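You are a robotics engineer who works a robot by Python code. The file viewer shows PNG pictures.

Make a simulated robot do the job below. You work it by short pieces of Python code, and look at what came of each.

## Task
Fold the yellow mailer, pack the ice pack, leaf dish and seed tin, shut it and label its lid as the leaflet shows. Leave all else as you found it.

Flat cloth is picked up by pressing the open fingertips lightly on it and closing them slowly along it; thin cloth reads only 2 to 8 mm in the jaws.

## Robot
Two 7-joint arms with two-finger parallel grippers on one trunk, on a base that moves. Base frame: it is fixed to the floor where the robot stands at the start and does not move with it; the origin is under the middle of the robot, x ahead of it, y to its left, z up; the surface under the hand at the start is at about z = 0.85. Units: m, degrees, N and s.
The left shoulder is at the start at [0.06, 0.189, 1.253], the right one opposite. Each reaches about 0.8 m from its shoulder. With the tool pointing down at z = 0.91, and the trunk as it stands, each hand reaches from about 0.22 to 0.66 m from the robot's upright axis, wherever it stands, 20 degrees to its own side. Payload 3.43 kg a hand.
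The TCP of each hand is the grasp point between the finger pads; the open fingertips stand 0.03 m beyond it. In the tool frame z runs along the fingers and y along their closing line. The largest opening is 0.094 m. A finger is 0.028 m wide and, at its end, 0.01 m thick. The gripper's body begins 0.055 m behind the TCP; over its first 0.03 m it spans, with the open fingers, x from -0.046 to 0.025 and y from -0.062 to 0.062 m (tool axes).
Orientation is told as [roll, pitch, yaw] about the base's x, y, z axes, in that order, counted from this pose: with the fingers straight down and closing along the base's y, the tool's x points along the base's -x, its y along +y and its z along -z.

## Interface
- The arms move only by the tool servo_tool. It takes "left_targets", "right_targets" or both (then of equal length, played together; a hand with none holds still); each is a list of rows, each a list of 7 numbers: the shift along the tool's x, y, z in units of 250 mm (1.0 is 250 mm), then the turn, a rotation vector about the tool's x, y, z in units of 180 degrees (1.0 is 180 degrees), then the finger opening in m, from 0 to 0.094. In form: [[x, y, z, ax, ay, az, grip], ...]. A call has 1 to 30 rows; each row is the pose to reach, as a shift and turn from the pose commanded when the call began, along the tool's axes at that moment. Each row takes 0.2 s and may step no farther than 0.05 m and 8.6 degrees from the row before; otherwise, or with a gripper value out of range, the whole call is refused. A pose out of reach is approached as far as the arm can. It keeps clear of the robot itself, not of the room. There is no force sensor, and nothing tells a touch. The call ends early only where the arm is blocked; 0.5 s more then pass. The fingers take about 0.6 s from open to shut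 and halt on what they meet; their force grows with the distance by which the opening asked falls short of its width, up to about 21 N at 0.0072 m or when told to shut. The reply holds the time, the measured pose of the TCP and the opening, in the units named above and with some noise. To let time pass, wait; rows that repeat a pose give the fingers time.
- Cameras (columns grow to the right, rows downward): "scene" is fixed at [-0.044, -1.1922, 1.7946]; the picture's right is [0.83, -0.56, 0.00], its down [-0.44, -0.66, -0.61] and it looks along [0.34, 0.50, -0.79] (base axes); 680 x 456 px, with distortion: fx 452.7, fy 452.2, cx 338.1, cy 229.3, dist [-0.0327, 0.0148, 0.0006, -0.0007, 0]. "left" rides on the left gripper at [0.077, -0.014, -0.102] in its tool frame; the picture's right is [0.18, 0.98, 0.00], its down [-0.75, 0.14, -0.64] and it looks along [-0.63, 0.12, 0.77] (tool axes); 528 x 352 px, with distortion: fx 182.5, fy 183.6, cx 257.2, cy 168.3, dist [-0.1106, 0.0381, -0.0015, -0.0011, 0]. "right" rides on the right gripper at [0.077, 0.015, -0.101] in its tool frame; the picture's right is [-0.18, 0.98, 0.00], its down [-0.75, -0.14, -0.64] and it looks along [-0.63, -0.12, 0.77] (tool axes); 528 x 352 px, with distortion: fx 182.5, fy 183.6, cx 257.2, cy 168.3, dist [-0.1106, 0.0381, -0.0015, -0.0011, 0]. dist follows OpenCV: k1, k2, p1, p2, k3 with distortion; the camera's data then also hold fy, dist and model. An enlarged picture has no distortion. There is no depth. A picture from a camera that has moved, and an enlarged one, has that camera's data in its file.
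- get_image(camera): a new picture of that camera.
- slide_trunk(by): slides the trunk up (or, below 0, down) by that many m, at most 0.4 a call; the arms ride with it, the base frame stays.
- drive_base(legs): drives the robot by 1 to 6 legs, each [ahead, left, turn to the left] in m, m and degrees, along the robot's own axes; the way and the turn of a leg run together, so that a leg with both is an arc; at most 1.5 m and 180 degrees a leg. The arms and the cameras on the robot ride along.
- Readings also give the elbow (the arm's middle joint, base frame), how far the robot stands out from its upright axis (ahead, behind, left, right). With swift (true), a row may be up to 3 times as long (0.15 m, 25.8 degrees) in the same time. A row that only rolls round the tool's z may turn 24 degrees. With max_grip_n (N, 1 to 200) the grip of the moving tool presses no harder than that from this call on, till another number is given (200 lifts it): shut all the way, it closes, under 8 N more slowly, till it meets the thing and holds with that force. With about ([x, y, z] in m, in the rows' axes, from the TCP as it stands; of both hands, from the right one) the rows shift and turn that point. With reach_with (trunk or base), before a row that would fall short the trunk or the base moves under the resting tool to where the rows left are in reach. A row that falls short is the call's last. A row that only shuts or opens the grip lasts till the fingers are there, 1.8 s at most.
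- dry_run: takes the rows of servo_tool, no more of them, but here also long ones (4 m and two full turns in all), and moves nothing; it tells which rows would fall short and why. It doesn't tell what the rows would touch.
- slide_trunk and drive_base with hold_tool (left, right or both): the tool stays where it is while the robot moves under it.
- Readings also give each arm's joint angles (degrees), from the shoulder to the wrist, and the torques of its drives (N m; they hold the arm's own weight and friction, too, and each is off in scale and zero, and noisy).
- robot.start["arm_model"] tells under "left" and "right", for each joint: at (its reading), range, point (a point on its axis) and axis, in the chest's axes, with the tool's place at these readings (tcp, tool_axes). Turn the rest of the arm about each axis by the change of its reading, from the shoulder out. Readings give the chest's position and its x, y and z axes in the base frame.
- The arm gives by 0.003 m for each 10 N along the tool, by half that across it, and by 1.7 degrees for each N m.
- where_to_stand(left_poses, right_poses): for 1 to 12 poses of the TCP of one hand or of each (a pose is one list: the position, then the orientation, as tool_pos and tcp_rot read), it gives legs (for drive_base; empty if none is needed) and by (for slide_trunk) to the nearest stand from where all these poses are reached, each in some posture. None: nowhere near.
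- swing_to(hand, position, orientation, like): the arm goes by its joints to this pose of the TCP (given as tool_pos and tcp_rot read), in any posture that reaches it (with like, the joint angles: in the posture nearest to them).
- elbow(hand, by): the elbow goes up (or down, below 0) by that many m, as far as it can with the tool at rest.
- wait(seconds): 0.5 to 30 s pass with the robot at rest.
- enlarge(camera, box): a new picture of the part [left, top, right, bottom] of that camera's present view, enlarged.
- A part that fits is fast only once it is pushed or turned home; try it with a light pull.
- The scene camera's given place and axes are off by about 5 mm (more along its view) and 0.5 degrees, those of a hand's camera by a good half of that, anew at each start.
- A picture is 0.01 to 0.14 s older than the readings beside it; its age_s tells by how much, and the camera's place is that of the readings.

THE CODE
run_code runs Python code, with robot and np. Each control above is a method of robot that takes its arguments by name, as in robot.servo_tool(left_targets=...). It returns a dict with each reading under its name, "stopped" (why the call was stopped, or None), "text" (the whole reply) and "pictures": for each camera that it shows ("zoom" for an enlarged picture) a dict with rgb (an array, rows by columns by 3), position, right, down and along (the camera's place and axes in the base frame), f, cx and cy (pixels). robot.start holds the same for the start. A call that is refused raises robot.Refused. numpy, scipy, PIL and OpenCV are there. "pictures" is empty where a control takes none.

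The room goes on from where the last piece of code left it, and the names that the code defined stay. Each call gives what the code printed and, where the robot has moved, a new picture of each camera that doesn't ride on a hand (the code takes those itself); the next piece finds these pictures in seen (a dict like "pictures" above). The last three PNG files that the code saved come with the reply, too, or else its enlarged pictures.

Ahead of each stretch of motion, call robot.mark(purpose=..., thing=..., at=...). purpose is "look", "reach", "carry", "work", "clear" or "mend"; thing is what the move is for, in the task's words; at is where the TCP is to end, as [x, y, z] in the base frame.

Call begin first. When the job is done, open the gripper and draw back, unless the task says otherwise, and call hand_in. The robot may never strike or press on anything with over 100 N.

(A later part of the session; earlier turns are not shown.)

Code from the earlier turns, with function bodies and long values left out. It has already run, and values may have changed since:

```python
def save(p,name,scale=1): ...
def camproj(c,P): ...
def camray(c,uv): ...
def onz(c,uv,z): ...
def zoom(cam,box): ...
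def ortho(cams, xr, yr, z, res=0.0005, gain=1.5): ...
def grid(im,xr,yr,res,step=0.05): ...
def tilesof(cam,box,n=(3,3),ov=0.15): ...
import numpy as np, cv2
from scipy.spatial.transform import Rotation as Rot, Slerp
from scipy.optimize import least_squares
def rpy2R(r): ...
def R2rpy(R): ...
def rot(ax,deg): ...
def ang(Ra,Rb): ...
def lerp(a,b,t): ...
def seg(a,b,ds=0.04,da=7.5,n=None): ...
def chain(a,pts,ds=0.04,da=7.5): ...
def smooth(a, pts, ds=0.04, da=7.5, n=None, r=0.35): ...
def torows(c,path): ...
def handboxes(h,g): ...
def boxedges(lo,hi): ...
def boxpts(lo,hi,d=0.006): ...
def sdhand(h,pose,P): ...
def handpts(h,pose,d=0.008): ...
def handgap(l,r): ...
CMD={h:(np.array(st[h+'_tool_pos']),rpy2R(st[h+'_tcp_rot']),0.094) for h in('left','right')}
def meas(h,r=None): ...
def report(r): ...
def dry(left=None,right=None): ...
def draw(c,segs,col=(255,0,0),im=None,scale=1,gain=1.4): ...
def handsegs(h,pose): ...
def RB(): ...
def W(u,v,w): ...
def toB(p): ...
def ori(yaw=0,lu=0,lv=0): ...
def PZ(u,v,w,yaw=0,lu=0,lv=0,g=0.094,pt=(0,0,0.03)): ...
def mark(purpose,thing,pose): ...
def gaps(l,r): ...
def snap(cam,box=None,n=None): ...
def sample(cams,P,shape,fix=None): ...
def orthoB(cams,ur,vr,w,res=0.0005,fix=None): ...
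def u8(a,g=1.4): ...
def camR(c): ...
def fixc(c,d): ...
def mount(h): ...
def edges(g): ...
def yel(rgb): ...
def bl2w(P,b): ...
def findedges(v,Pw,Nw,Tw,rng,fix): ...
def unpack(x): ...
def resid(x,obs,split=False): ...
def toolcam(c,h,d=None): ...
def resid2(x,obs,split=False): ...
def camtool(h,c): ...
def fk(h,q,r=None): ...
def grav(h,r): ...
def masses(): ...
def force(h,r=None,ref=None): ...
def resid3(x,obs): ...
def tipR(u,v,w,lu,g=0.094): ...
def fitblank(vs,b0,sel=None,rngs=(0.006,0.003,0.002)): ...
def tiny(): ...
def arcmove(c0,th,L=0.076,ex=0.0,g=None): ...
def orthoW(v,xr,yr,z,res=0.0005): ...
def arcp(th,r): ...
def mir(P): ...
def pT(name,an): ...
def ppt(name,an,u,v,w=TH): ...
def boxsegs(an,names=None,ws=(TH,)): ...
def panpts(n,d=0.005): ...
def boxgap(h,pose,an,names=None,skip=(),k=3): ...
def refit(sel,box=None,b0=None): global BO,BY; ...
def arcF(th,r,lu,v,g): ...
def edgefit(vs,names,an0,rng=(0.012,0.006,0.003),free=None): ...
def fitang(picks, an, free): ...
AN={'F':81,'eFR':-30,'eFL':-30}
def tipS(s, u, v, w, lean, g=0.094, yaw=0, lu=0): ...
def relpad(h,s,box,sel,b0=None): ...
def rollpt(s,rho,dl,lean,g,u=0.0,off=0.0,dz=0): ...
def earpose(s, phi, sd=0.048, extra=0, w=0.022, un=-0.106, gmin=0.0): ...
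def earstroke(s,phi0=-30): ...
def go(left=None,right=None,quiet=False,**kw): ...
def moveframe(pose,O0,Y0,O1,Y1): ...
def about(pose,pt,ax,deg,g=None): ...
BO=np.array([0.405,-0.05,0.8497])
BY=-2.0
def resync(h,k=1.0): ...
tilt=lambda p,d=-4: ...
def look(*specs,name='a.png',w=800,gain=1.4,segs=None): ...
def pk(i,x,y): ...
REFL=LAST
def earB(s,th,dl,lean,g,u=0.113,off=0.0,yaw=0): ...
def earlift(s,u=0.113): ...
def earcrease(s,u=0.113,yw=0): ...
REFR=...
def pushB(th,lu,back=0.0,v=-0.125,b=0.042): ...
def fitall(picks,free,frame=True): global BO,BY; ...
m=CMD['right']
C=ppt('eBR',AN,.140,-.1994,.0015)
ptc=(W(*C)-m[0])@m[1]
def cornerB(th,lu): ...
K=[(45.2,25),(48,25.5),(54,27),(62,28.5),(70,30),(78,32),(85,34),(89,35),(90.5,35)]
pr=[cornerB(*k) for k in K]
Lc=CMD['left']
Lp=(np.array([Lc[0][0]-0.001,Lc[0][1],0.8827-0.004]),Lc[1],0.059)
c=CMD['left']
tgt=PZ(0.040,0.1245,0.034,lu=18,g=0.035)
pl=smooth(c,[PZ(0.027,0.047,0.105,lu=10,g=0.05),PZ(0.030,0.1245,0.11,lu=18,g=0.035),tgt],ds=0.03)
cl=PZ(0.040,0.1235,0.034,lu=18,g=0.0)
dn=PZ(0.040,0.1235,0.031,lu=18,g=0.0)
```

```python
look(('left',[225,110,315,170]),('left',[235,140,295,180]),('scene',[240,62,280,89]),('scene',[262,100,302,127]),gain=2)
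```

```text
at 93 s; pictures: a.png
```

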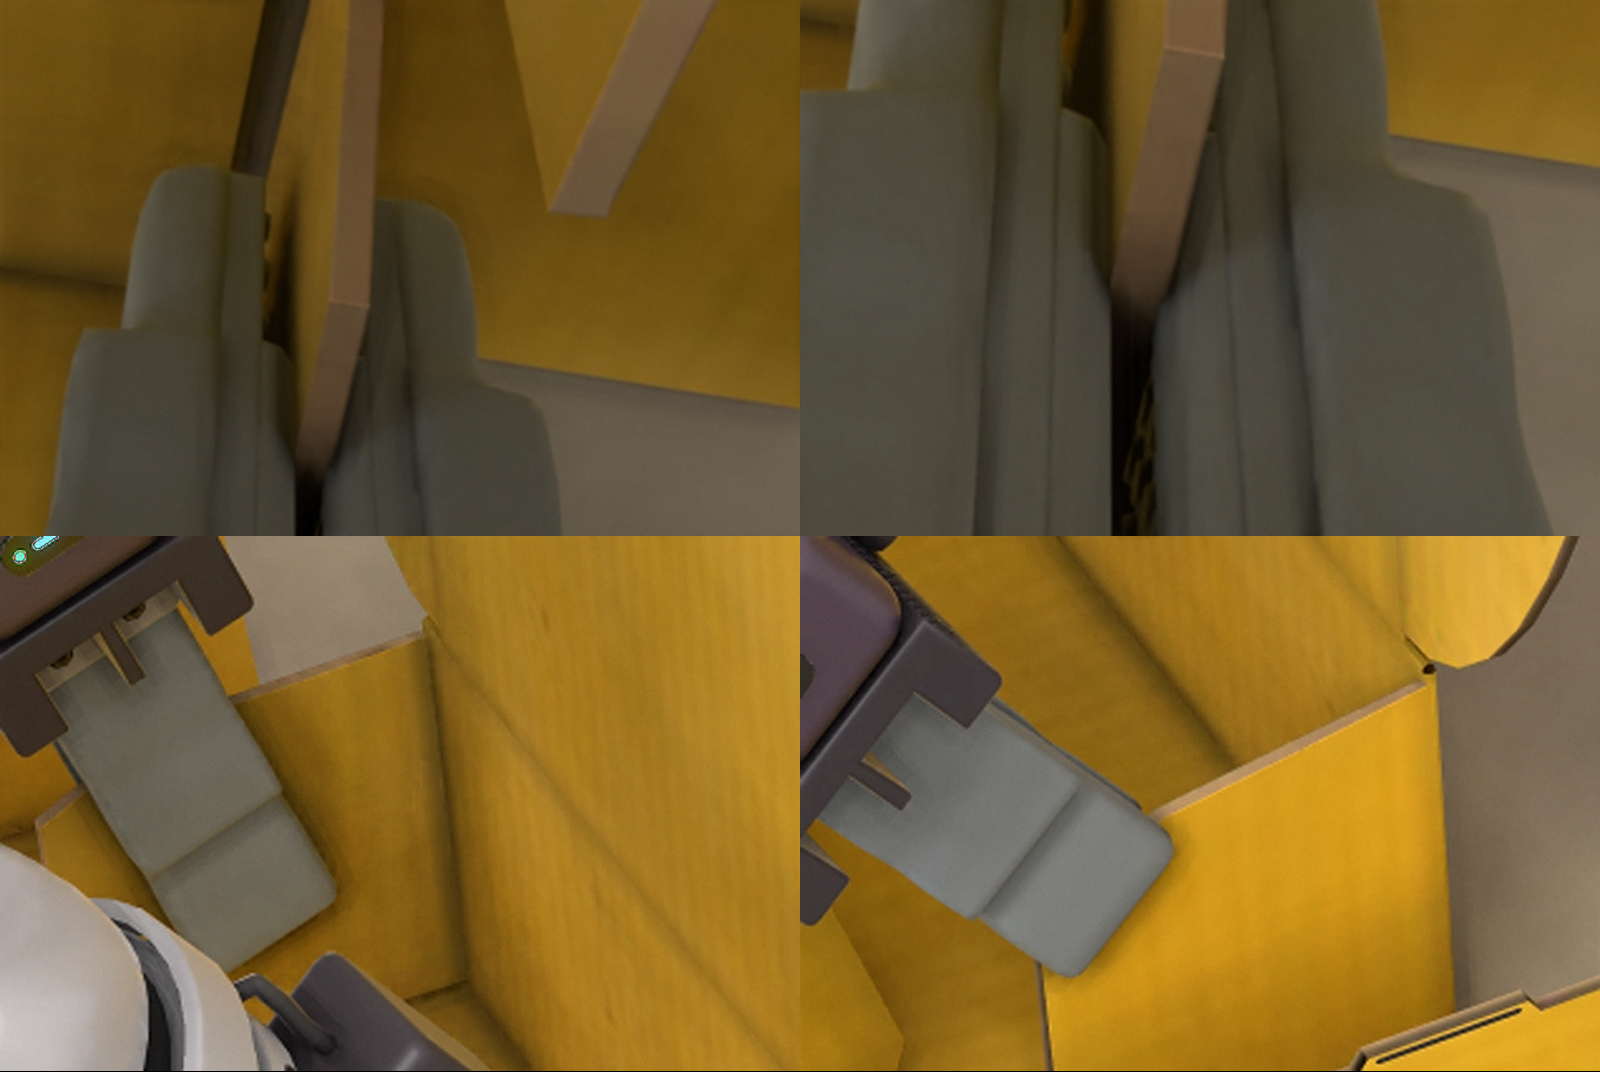

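```python
c=CMD['right']; m=meas('right'); ax=m[1][:,2]
o1=(m[0]-ax*0.004,c[1],0.0); o2=(m[0]-ax*0.016,c[1],0.0); o3=(m[0]-ax*0.034,c[1],0.0)
Lc=CMD['left']; Lp=(Lc[0]+[0,0,-0.0025],Lc[1],0.0)
mark('clear','yellow mailer back right ear',o3); go([Lp],[o1,o2,o3])
print(force('right',ref=REFR),force('left',ref=REFL))
look(('right',[130,0,430,200]),('scene',[215,75,335,155]),segs=boxsegs(AN,['base','eBR','eFR','B','F']))
```

```text
t 94.3 stopped None
  left [0.4334 0.0525 0.9117] [-0.8, -18.2, -4.2] gap 0.0075 | meas-cmd mm [ 1.3 -0.3  3.2] deg 0.8 
     q [-22.6, 20.9, 74.8, 64.4, -65.3, 5.3, 82.7] tau [1.16, -5.72, -4.51, 0.1, 0.02, 0.77, 0.05]
  right [ 0.3615 -0.1918  0.9592] [-3.0, -35.2, 4.0] gap 0.0001 | meas-cmd mm [-1.5  1.4 -3.5] deg 1.3 
     q [0.1, -6.8, 88.8, 96.9, 1.0, -34.1, -4.3] tau [0.46, -7.43, -9.13, -1.97, 0.5, -1.18, 0.43]
[-2.2  2.2 -0.2] [-3.4 -1.9 17.4]
at 94 s; pictures: scene, a.png
```

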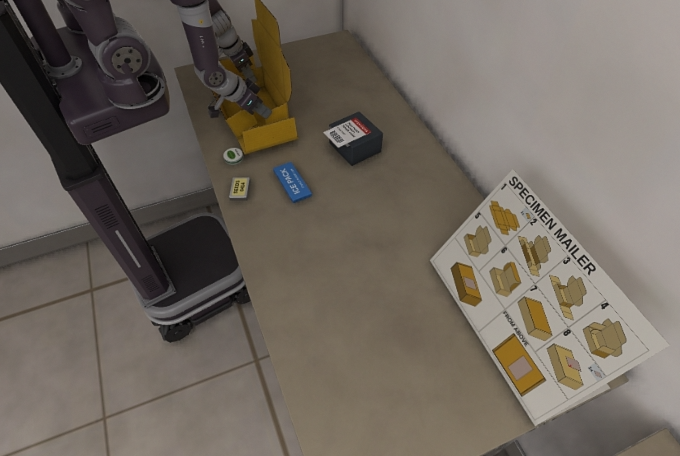

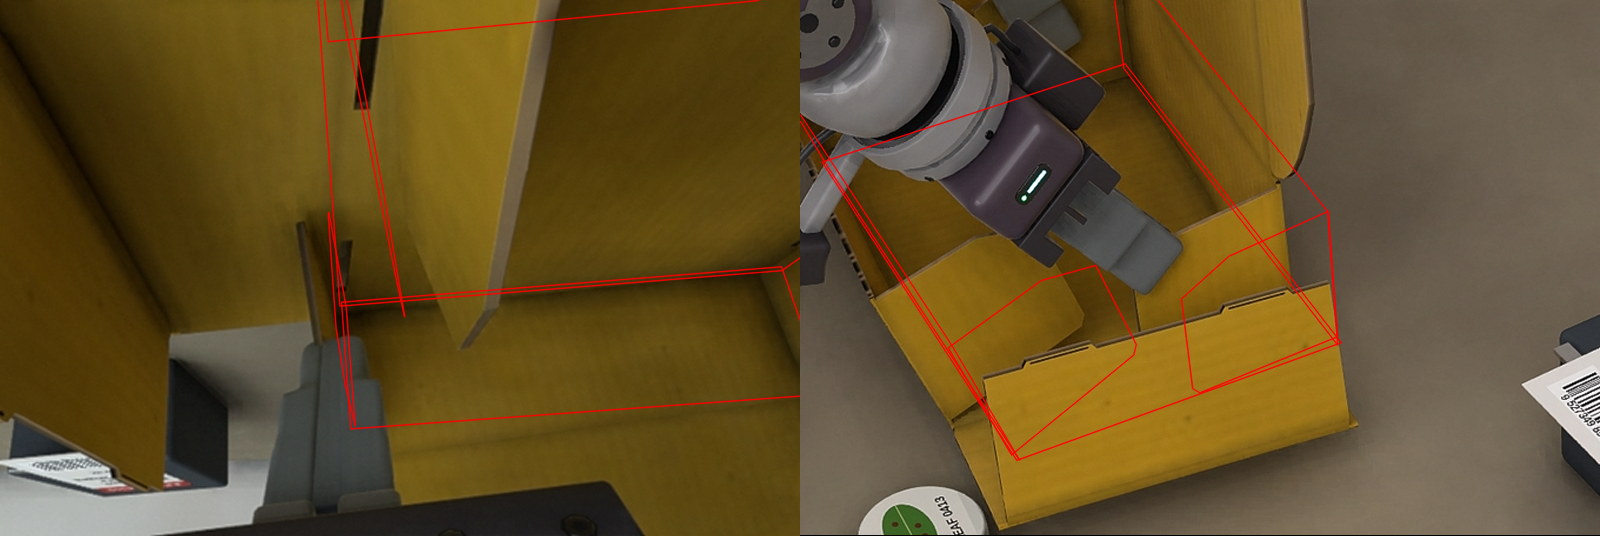

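```python
look(('right',[205,105,280,155]),('scene',[252,95,282,115]),('scene',[215,115,305,175]),('left',[130,0,430,200]),gain=1.8)
```

```text
at 94 s; pictures: a.png
```

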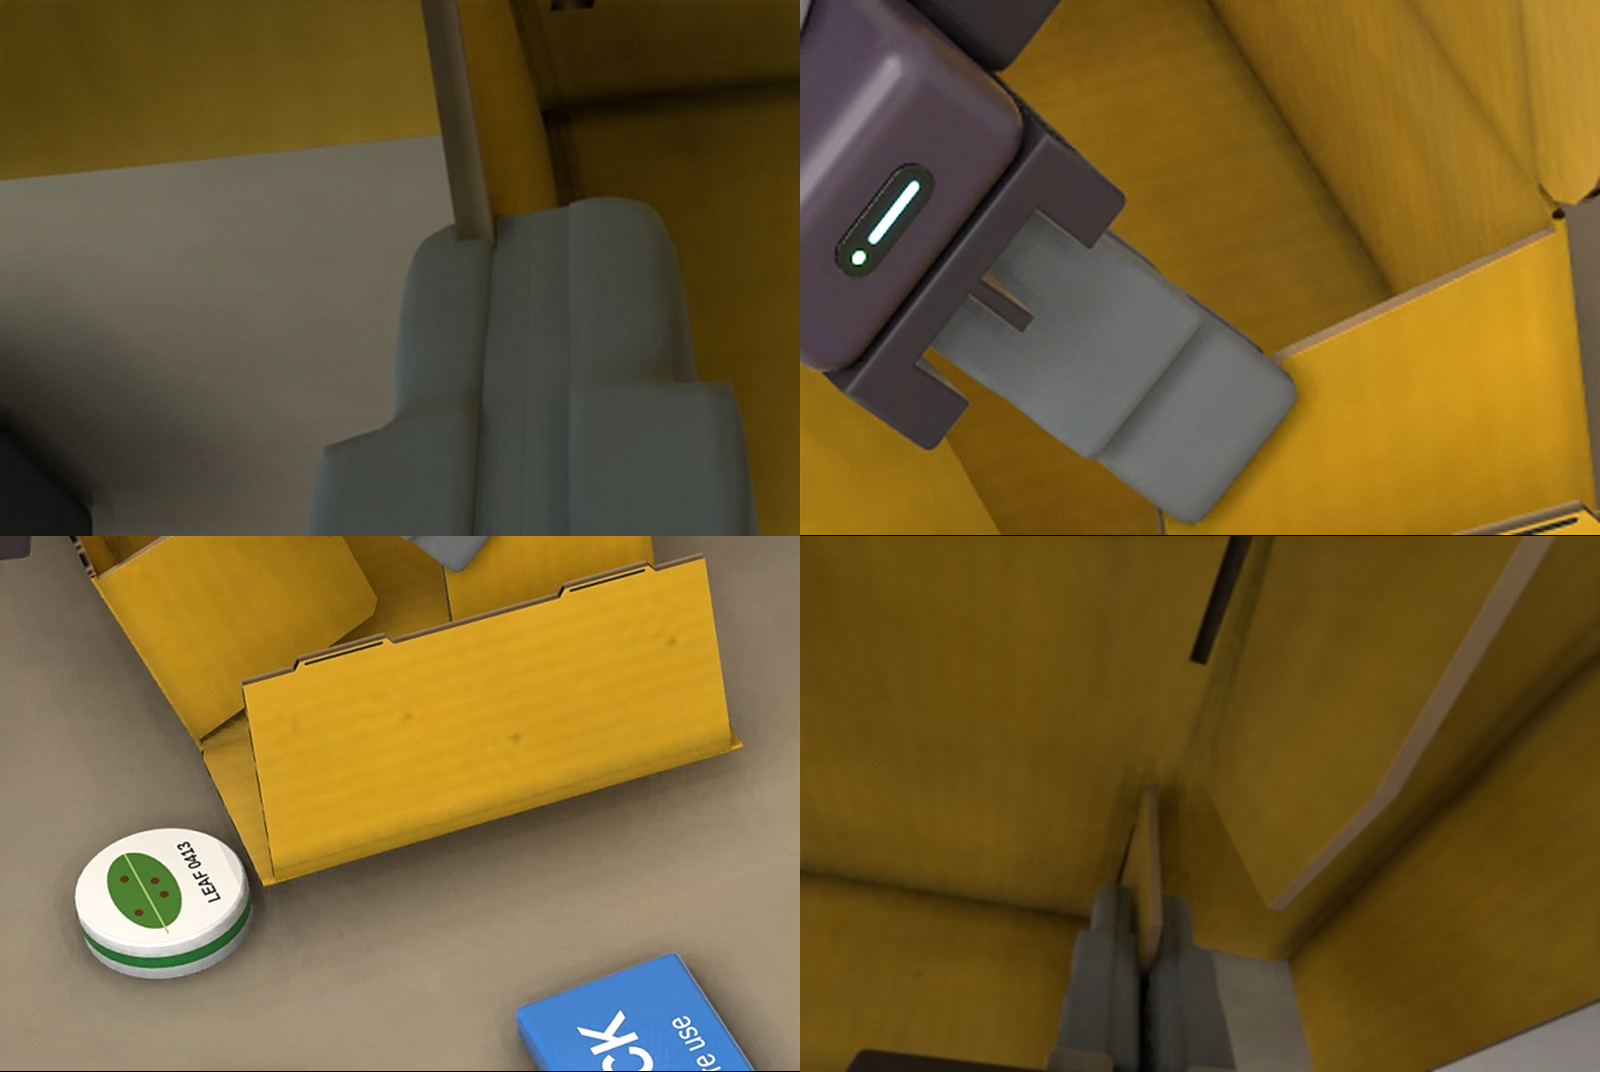

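```python
c=CMD['right']; tip=c[0]+c[1]@[0,-0.004,0.026]; vax=RB()@[0,1,0]
def rock(d,dx,dz):
    p=about(c,tip,vax,d); return (p[0]+[dx,0,dz],p[1],0.0)
pr=[rock(6,.003,0),rock(13,.007,0),rock(20,.011,0.001),rock(27,.014,0.001)]
print(R2rpy(pr[-1][1]),dry(right=pr))
mark('mend','yellow mailer back right ear',pr[-1]); go(right=pr)
print(force('right',ref=REFR),force('left',ref=REFL))
look(('right',[130,0,430,200]),('scene',[215,75,335,155]))
```

```text
[ 1.12940579 -7.89916537  1.32386751] every row is in reach
t 95.6 stopped None
  left [0.4372 0.052  0.9144] [-0.9, -18.5, -4.2] gap 0.0075 | meas-cmd mm [ 5.1 -0.8  5.9] deg 1.0 
     q [-22.7, 20.4, 75.3, 64.0, -65.4, 5.5, 83.0] tau [0.46, -1.26, -0.36, 3.31, 0.14, 0.73, 0.08]
  right [ 0.3914 -0.1954  0.9675] [0.9, -9.4, 2.1] gap 0.0001 | meas-cmd mm [ 3.2 -1.3 -0.8] deg 1.7 
     q [1.8, 28.4, 33.6, 111.4, -26.7, -3.1, 22.8] tau [0.74, -11.02, -7.28, -1.15, 0.27, 0.5, 0.34]
[0.8 3.1 0.5] [ 0.8 -1.1 24.4]
at 96 s; pictures: scene, a.png
```

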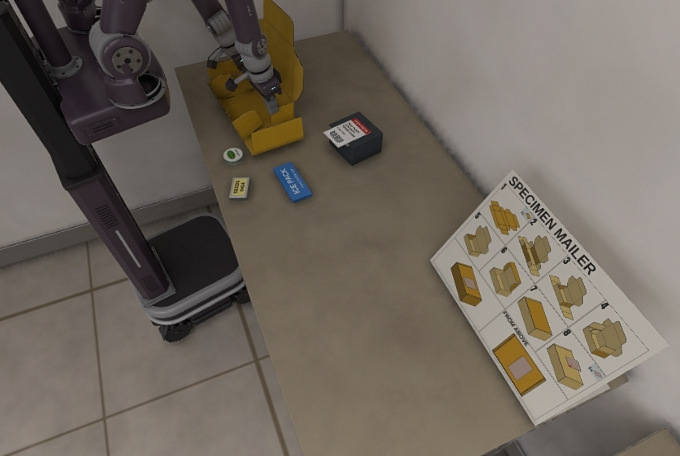

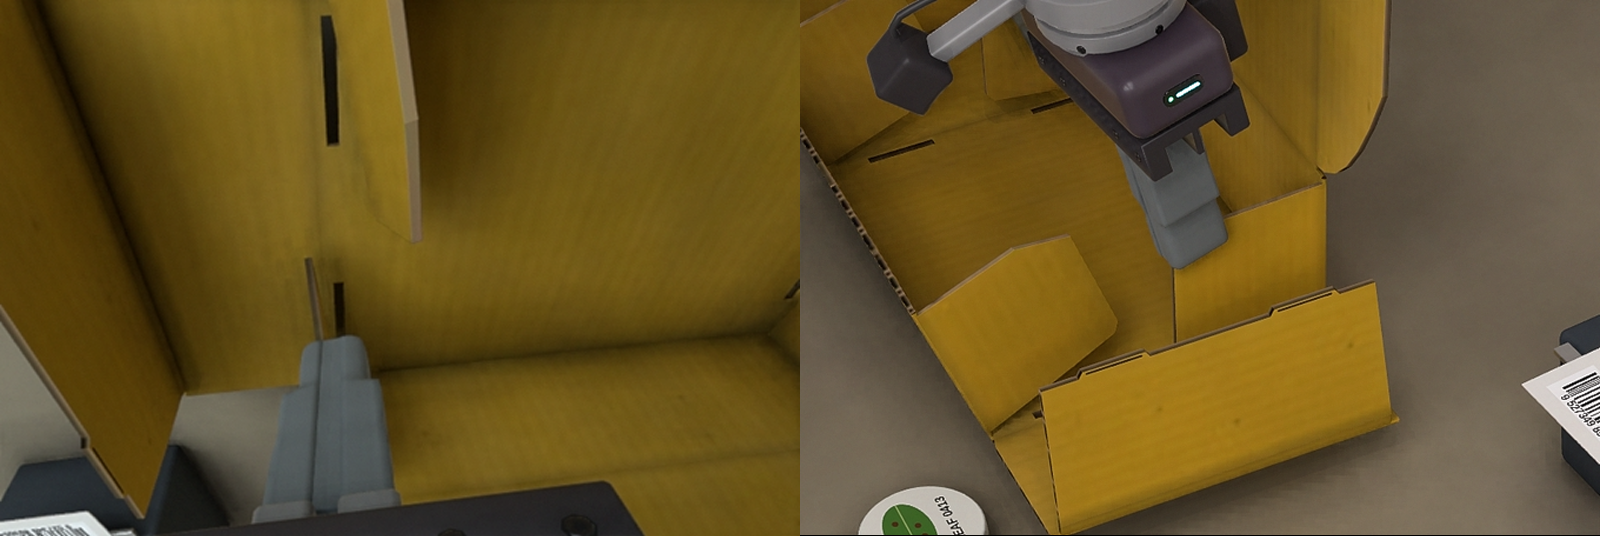

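```python
def fit6(picks,free,x0=None):
    def un(x): return x[:3],Rot.from_euler('xyz',x[3:6],degrees=True).as_matrix()
    def f(x):
        A=dict(AN); A.update(zip(free,x[6:])); O,R=un(x)
        return np.concatenate([(camproj(c,O+R@ppt(n,A,*p))[0]-np.array(px))/c['f']*np.linalg.norm(O-c['position'])*1000 for c,px,n,p in picks]+[(x[6:]-np.array([AN.get(k,0) for k in free]))*0.01])
    s=least_squares(f,list(BO)+[0,0,BY]+[AN.get(k,0) for k in free],loss='soft_l1',x_scale=[.001]*3+[.3]*3+[1]*len(free))
    A=dict(AN); A.update(zip(free,s.x[6:])); print(s.x.round(4),np.round(s.fun[:2*len(picks)],1)); return un(s.x)+(A,)
O6,R6,A6=fit6([pk(1,870,160)+('base',(-.060,.119,.003)),pk(1,933,143)+('base',(-.0263,.119,.003)),pk(1,1032,111)+('base',(.0263,.119,.003)),pk(1,993,436)+('base',(-.082,-.1235,.003)),pk(1,1325,180)+('B',(.157,-.1235,.0015)),
 pk(0,327,16)+('base',(-.060,-.119,.003)),pk(0,333,145)+('base',(-.0263,-.119,.003)),pk(0,339,283)+('base',(.0263,-.119,.003)),pk(0,309,259)+('eBR',(.0885,-.1994,.0015)),pk(0,797,283)+('base',(.060,.119,.003)),pk(1,1174,275)+('eBR',(.128,-.1994,.0015))][:10],['B','eBR'])
m=meas('right'); cw=O6+R6@ppt('eBR',A6,.140,-.1994,.0015); print('corner in tool',((cw-m[0])@m[1]).round(4),'chamfer start',((O6+R6@ppt('eBR',A6,.1527,-.174,.0015)-m[0])@m[1]).round(4))
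tiny()
```

```text
[ 3.87000e-01 -7.02000e-02  8.58200e-01 -4.70780e+00 -4.79700e-01
 -6.16980e+00  8.22943e+01  8.30294e+01] [-1.3  0.8 -0.8 -0.6 -1.1  0.1 -1.6  0.5 -0.3  0.3  0.3  0.3  0.   0.5
 -0.1 -0.1  0.1  0.4 -5.4  8.2]
corner in tool [ 0.0093 -0.0015  0.0282] chamfer start [-0.0187 -0.0015  0.0236]
at 96 s; pictures: t.png
```

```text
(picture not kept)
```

```python
c=CMD['right']; tip=c[0]+c[1]@[0.011,-0.004,0.029]
pr=[rock(-7,0,0.001),rock(-14,0,0.002),rock(-21,0,0.004),rock(-26,0,0.007)]
mark('mend','yellow mailer back right ear',pr[-1]); go(right=pr)
print(force('right',ref=REFR),force('left',ref=REFL))
look(('right',[130,0,430,200]),('scene',[215,75,335,155]))
```

```text
t 96.8 stopped None
  left [0.4335 0.0507 0.9087] [-1.8, -18.6, -4.2] gap 0.0089 | meas-cmd mm [ 1.4 -2.1  0.2] deg 1.9 
     q [-22.3, 20.1, 76.4, 63.4, -65.9, 4.3, 83.0] tau [2.86, -7.05, -6.46, -0.2, 0.01, 2.03, 0.01]
  right [ 0.3728 -0.1934  0.9704] [-2.8, -32.5, 4.0] gap 0.0001 | meas-cmd mm [-1.5 -0.4 -4.7] deg 1.8 
     q [0.3, -2.8, 79.0, 101.2, 1.1, -30.1, -4.6] tau [1.75, -9.81, -10.79, -2.94, 0.83, -2.29, 0.59]
[-2.4  5.7 -6. ] [-2.9 -7.1 10.5]
at 97 s; pictures: scene, a.png
```

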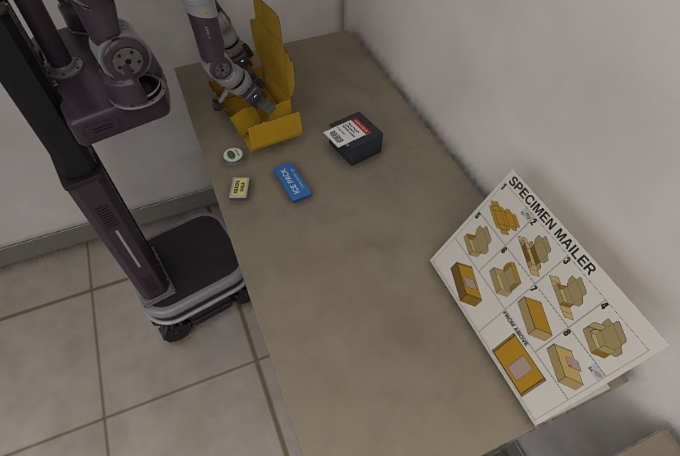

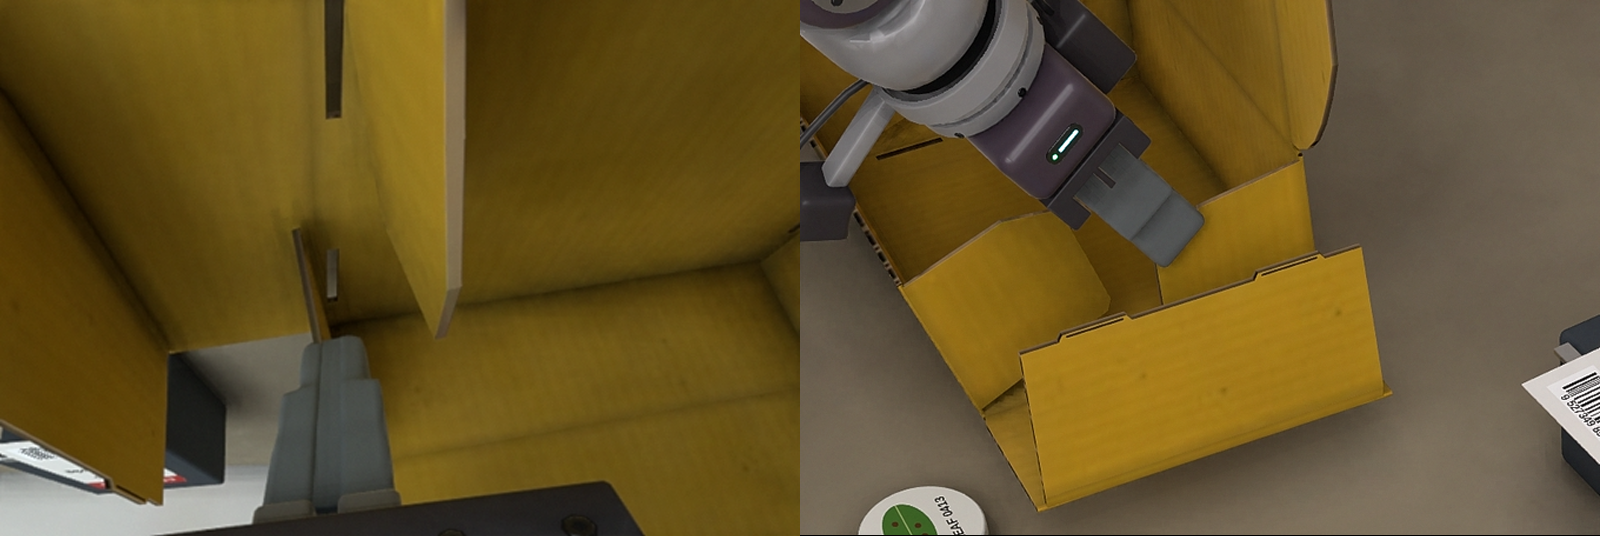

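```python
AN.update(B=88)
O6,R6,A6=fit6([pk(1,878,158)+('base',(-.060,.119,.003)),pk(1,941,141)+('base',(-.0263,.119,.003)),pk(1,984,414)+('base',(-.082,-.1235,.003)),pk(1,1301,156)+('B',(.157,-.1235,.0015)),
 pk(0,334,118)+('base',(-.0263,-.119,.003)),pk(0,332,249)+('base',(.0263,-.119,.003)),pk(0,333,301)+('base',(.060,-.119,.003)),pk(0,297,230)+('eBR',(.0885,-.1994,.0015)),pk(0,762,262)+('base',(.0805,.121,.003))],['B','eBR'])
m=meas('right'); Re,te=pT('eBR',A6)
for nm,p in(('corner',(.140,-.1994,.0015)),('chamfer start',(.1527,-.174,.0015)),('root top',(.156,-.1225,.0015)),('root bottom',(.0845,-.1225,.0015))): print(nm,((O6+R6@(Re@p+te)-m[0])@m[1]).round(4))
print('ear normal in tool',((R6@Re[:,2])@m[1]).round(3)); tiny()
```

```text
[ 3.88400e-01 -7.37000e-02  8.67000e-01 -7.60240e+00 -1.22230e+00
 -7.25360e+00  8.85302e+01  8.17857e+01] [-0.7  0.3 -0.1 -1.1 -0.2  0.5  0.3  0.4 -0.1 -0.4  0.8  0.9  0.3  1.2
 -0.  -0.1 -1.1 -0.5]
corner [ 0.0088 -0.0034  0.0239]
chamfer start [-0.0193 -0.0031  0.0276]
root top [-0.0639 -0.0043  0.0536]
root bottom [-0.024  -0.0107  0.1126]
ear normal in tool [0.024 0.996 0.09 ]
at 97 s; pictures: t.png
```

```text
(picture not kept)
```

```python
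BO=np.array([0.397,-0.070,0.8512]); BY=-3.0; AN.update(eBR=90,eBL=88,lid=-2)
ptc=np.array([0.0088,-0.0046,0.0239])
def holdB(th,pull=0.0,dl=0):
    p=ppt('eBR',dict(AN,B=th),.140,-.1994,.0015); t=np.radians(th+45); p=p+pull*np.array([np.cos(t),0,np.sin(t)])
    return PZ(p[0],p[1],p[2],lu=th-56+dl,g=0.0,pt=ptc)
pr=seg(CMD['right'],holdB(88.5),n=4)+[holdB(88.5)]+[holdB(t) for t in(85,78,71,64,57,52,50)]
Lc=CMD['left']; Lo=(Lc[0],Lc[1],0.035)
LT=PZ(0.058,-0.083,0.012,lv=-28,g=0.0); 
pl=[Lc]*3+[Lo]+smooth(Lo,[PZ(0.025,0.1245,0.125,lu=14,g=0.03),PZ(0.035,0.02,0.11,lu=4,lv=-12,g=0.0),PZ(0.05,-0.06,0.055,lv=-28,g=0.0),LT],ds=0.032,n=12)
Bs=[88.5]*5+[85,78,71,64,57,52,50]+[50]*10
print(len(pl),len(pr),gaps(pl,pr),[boxgap('left',p,dict(AN,B=b),['eBL','eBR','eFL','eFR','F','lid','B'],k=1)[0][0] for p,b in zip(pl,Bs)]); print(dry(pl,pr))
```

```text
16 12 (np.float64(0.012), 'body2', 14) [-1.8, -1.8, -1.8, 15.7, 15.3, 14.5, 26.8, 36.9, 45.0, 71.9, 83.9, 71.7, 56.4, 39.7, 20.0, 10.1]
every row is in reach
at 97 s; pictures: scene
```

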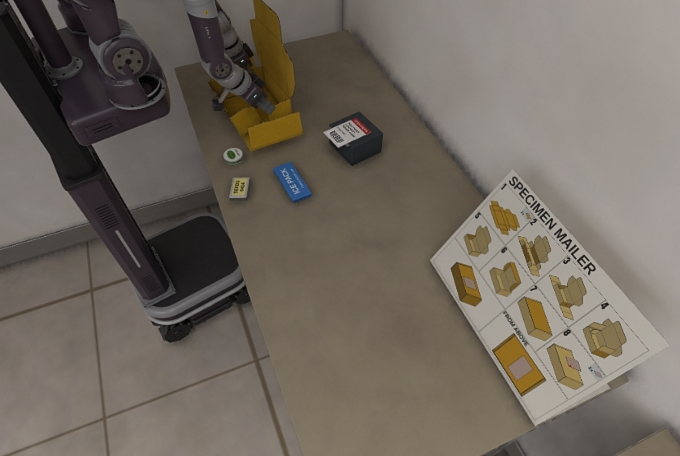

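```python
LT=PZ(0.052,-0.055,0.045,lv=-28,g=0.0)
pl=[Lc]*3+[Lo]+smooth(Lo,[PZ(0.025,0.1245,0.125,lu=14,g=0.03),PZ(0.035,0.04,0.11,lu=4,lv=-12,g=0.0),LT],ds=0.032,n=11)
print(gaps(pl,pr),[boxgap('left',p,dict(AN,B=b),['eBL','eBR','eFL','eFR','F','lid','B'],k=1)[0][0] for p,b in zip(pl,Bs)])
mark('mend','yellow mailer back right ear',pr[-1]); go(pl,pr,max_grip_n=200)
AN.update(B=50)
look(('right',[130,0,430,200]),('scene',[215,75,335,155]),segs=boxsegs(AN,['base','eBR','B','eFR']))
```

```text
(np.float64(0.0213), 'body2', 14) [-1.8, -1.8, -1.8, 15.7, 15.3, 14.6, 23.3, 36.4, 37.8, 60.2, 80.0, 70.5, 56.5, 42.6, 35.8]
t 102.3 stopped None
  left [ 0.4477 -0.1128  0.9202] [-27.8, -0.1, -3.1] gap 0.0 | meas-cmd mm [ 0.9  0.8 -2.5] deg 0.2 
     q [-27.7, 64.2, 7.8, 85.4, 69.6, 26.9, -40.0] tau [0.72, -14.81, -9.9, -2.45, 0.28, 0.45, 0.06]
  right [ 0.4624 -0.1907  0.9676] [-0.4, 6.1, -2.8] gap 0.0001 | meas-cmd mm [ 0.   0.8 -1.8] deg 0.5 
     q [0.1, 57.0, -3.9, 103.1, -0.3, 29.6, 2.9] tau [0.03, -14.76, -8.96, -2.91, -0.1, -0.12, 0.08]
at 102 s; pictures: scene, a.png
```

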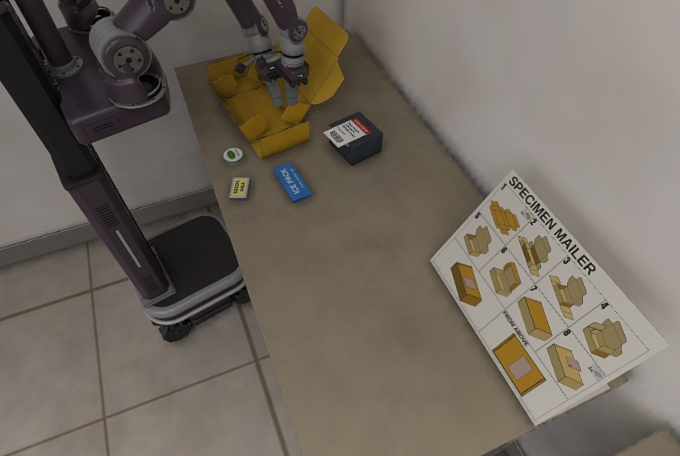

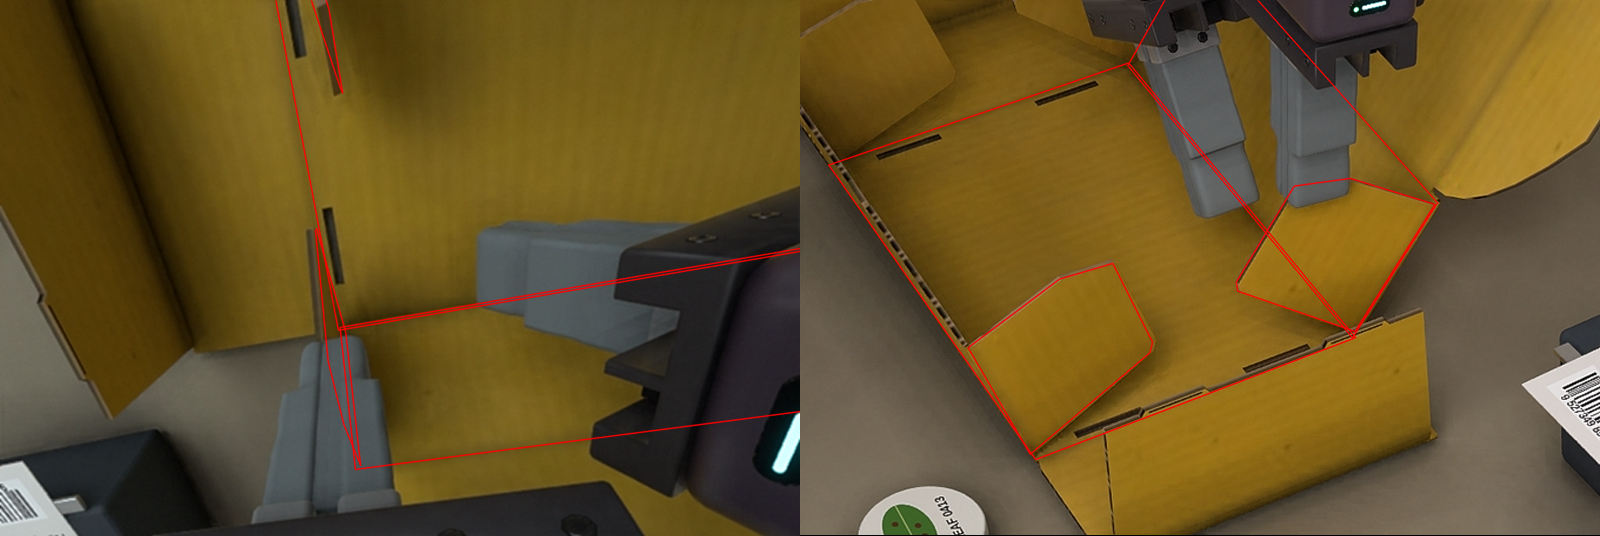

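```python
resync('left'); resync('right')
LP=PZ(0.058,-0.083,-0.0005,lv=-28,g=0.0)
pl=[PZ(0.056,-0.074,0.022,lv=-28,g=0.0),PZ(0.058,-0.083,0.007,lv=-28,g=0.0),LP]
c=CMD['right']; up=lambda d:(c[0]+RB()@np.array([-0.087,0,0.996])*d,c[1],0.0)
pr=[c]*3+[up(0.004),up(0.009),up(0.015)]
print(gaps(pl,pr))
mark('mend','yellow mailer back right ear',pr[-1]); go(pl,pr)
print(force('right',ref=REFR),force('left',ref=REFL))
look(('right',[190,70,340,170]),('scene',[265,80,335,127]),segs=boxsegs(AN,['base','eBR']))
```

```text
resync left [ 1.   1.1 -2.4]
resync right [ 0.4 -0.1 -1.1]
(np.float64(0.0143), 'body2', 0)
t 103.9 stopped None
  left [ 0.4499 -0.1428  0.8881] [-28.4, 0.1, -3.4] gap 0.0 | meas-cmd mm [-1.4 -0.9 10.9] deg 0.6 
     q [-30.6, 72.4, 5.9, 76.8, 67.8, 27.3, -35.2] tau [3.81, -5.07, -3.29, -0.49, -0.23, -3.04, 0.06]
  right [ 0.4603 -0.1913  0.9751] [-0.3, 5.1, -2.6] gap 0.0001 | meas-cmd mm [-1.1  0.2 -8.1] deg 1.0 
     q [0.2, 55.6, -3.6, 104.4, -0.3, 28.8, 2.6] tau [0.65, -21.6, -12.26, -2.37, 0.01, 2.26, 0.23]
[  7.5   1.4 -24.7] [-8.6 -0.3 26.9]
at 104 s; pictures: scene, a.png
```

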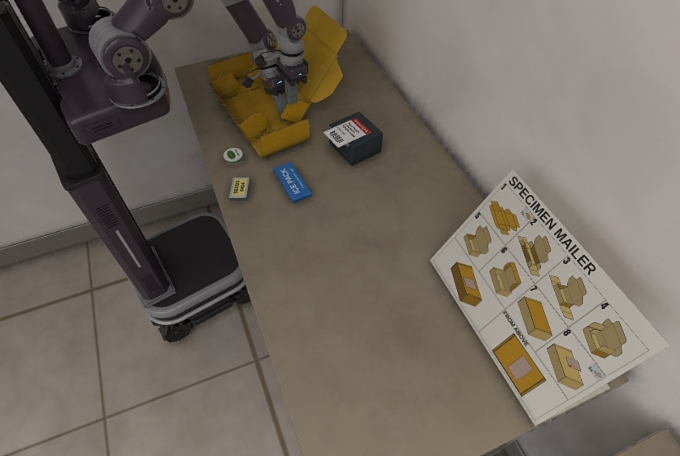

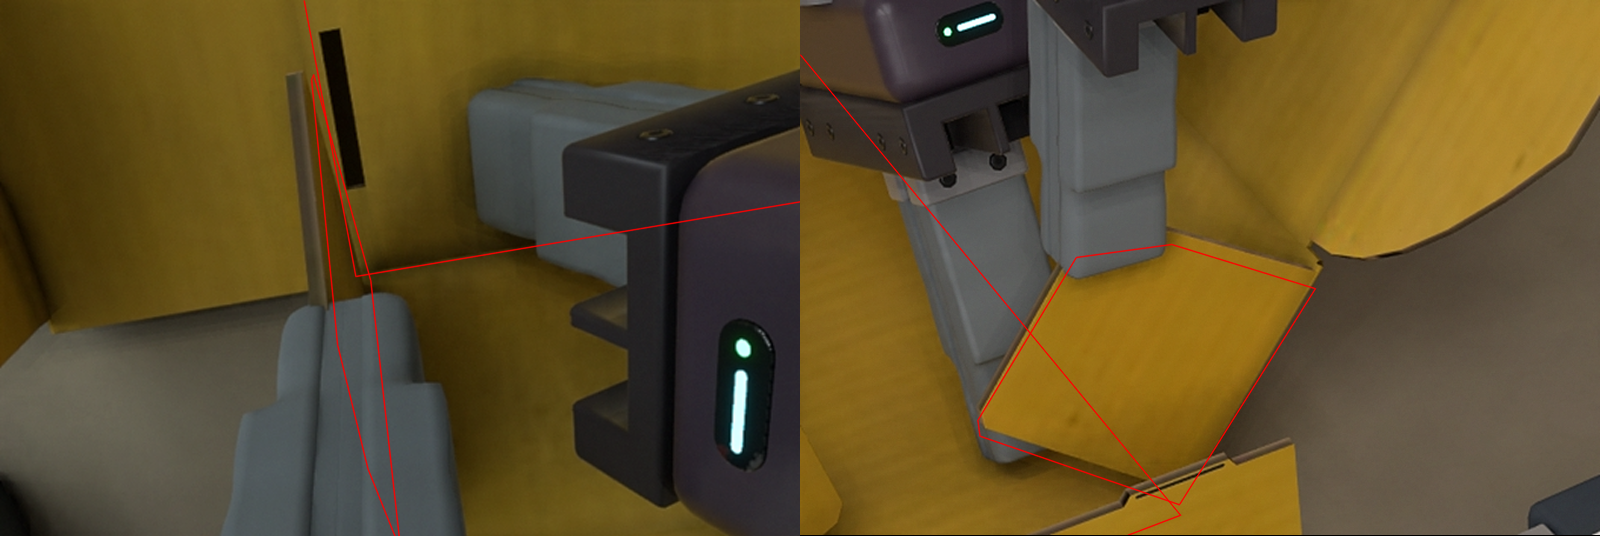

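```python
c=CMD['right']; m=meas('right'); tip=m[0]+m[1]@[0,-0.0046,0.026]; uax=RB()@[1,0,0]; vax=RB()@[0,1,0]
def rock(d,dz):
    p=about(c,c[0]+c[1]@[0,-0.0046,0.026],vax,d); p=about(p,p[0]+p[1]@[0,-0.0046,0.026],uax,-2.5); return (p[0]+RB()@[0,0.002,dz],p[1],0.0)
Lc=CMD['left']; Lu=(Lc[0]+[0,0,0.006],Lc[1],0.0)
pr=[rock(8,.006),rock(16,.007),rock(8,.008),rock(0,.009),rock(-7,.010),rock(0,.011),rock(8,.012)]
print(gaps([Lu],pr),dry([Lu],pr))
mark('mend','yellow mailer back right ear',pr[-1]); go([Lu],pr)
print(force('right',ref=REFR),force('left',ref=REFL))
look(('right',[190,70,340,170]),('scene',[265,80,335,127]),segs=boxsegs(AN,['base','eBR']))
```

```text
(np.float64(0.0192), 'body', 0) every row is in reach
t 105.7 stopped None
  left [ 0.4532 -0.1436  0.8922] [-28.6, 0.1, -3.4] gap 0.0 | meas-cmd mm [ 1.9 -1.7  9. ] deg 0.7 
     q [-30.5, 71.2, 6.0, 77.6, 67.9, 27.6, -35.2] tau [3.87, -3.51, -2.6, -0.39, -0.43, -3.31, 0.18]
  right [ 0.4685 -0.1881  0.9876] [-2.7, 12.1, -3.3] gap 0.0001 | meas-cmd mm [ 3.4  0.5 -6.8] deg 2.0 
     q [-1.1, 58.3, -5.2, 96.5, -2.8, 42.7, 6.3] tau [-1.63, -21.78, -11.98, -1.99, 0.27, 4.3, 0.02]
[ 11.8  -2.6 -27.7] [-9.5  0.4 30.2]
at 106 s; pictures: scene, a.png
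```

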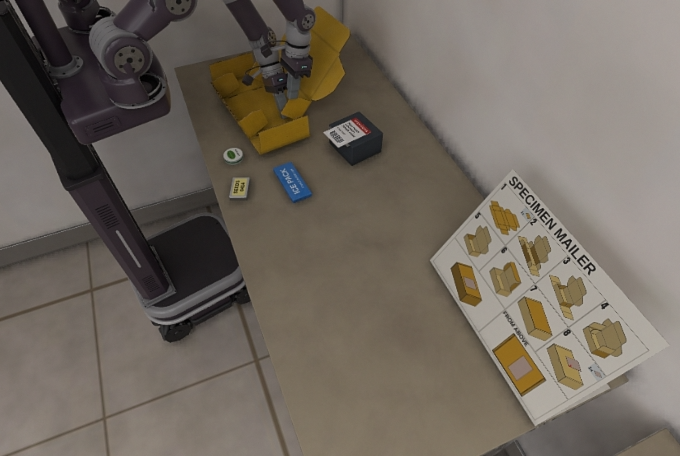

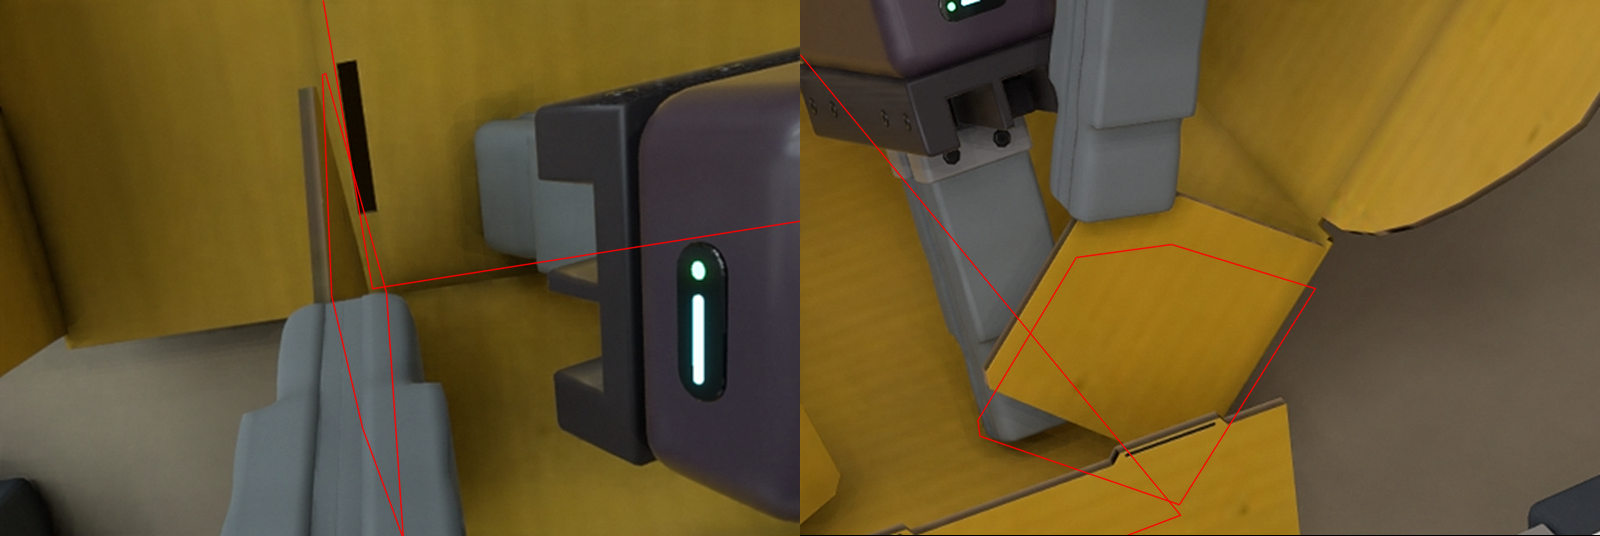

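```python
pr=[rock(d,.012+.0011*(i+1)) for i,d in enumerate([16,8,0,-7,0,8,16,8,0,-7,0,7])]
mark('mend','yellow mailer back right ear',pr[-1]); go([Lu],pr)
print(force('right',ref=REFR),force('left',ref=REFL))
look(('right',[190,70,340,170]),('scene',[265,80,335,127]),segs=boxsegs(AN,['base','eBR']))
```

```text
t 108.6 stopped None
  left [ 0.4524 -0.1417  0.8839] [-27.9, 0.1, -3.0] gap 0.0 | meas-cmd mm [1.1 0.2 0.7] deg 0.1 
     q [-30.7, 72.7, 6.0, 76.6, 67.9, 26.6, -34.8] tau [0.09, -13.56, -9.26, -2.53, 0.25, 0.08, 0.03]
  right [ 0.4639 -0.188   1.0076] [-2.7, 12.9, -3.2] gap 0.0001 | meas-cmd mm [-0.8  0.5 -0.1] deg 0.4 
     q [-1.1, 54.6, -4.0, 97.1, -2.5, 45.3, 5.9] tau [-0.26, -14.22, -9.0, -3.25, -0.09, 0.07, 0.11]
[ 0.4 -0.3  0.5] [-1.4  3.   5.6]
at 109 s; pictures: scene, a.png
```

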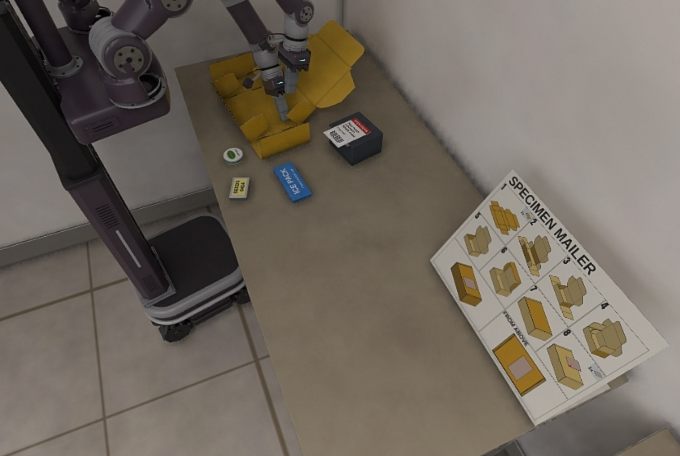

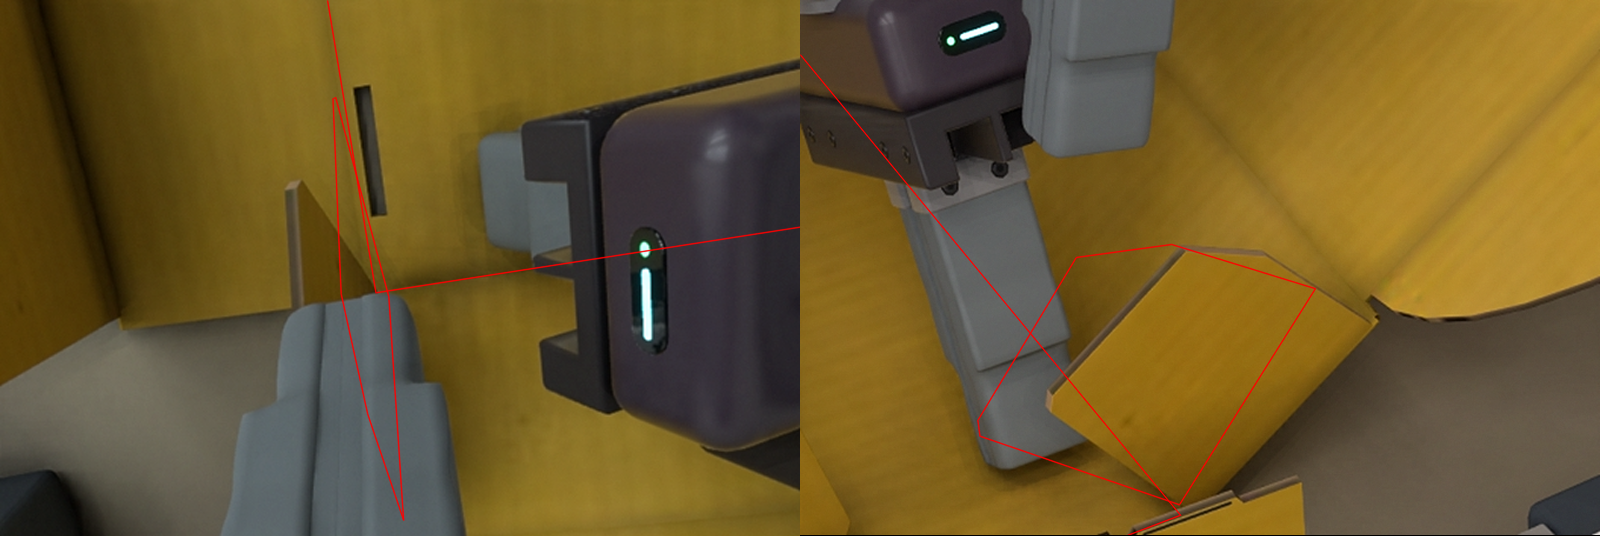

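```python
BO[2]=0.8503; AN.update(B=34,eBR=82)
look(('scene',[205,45,345,138]),('scene',[250,10,380,97]),('right',[130,0,430,200]),('left',[230,0,528,200]))
```

```text
at 109 s; pictures: a.png
```

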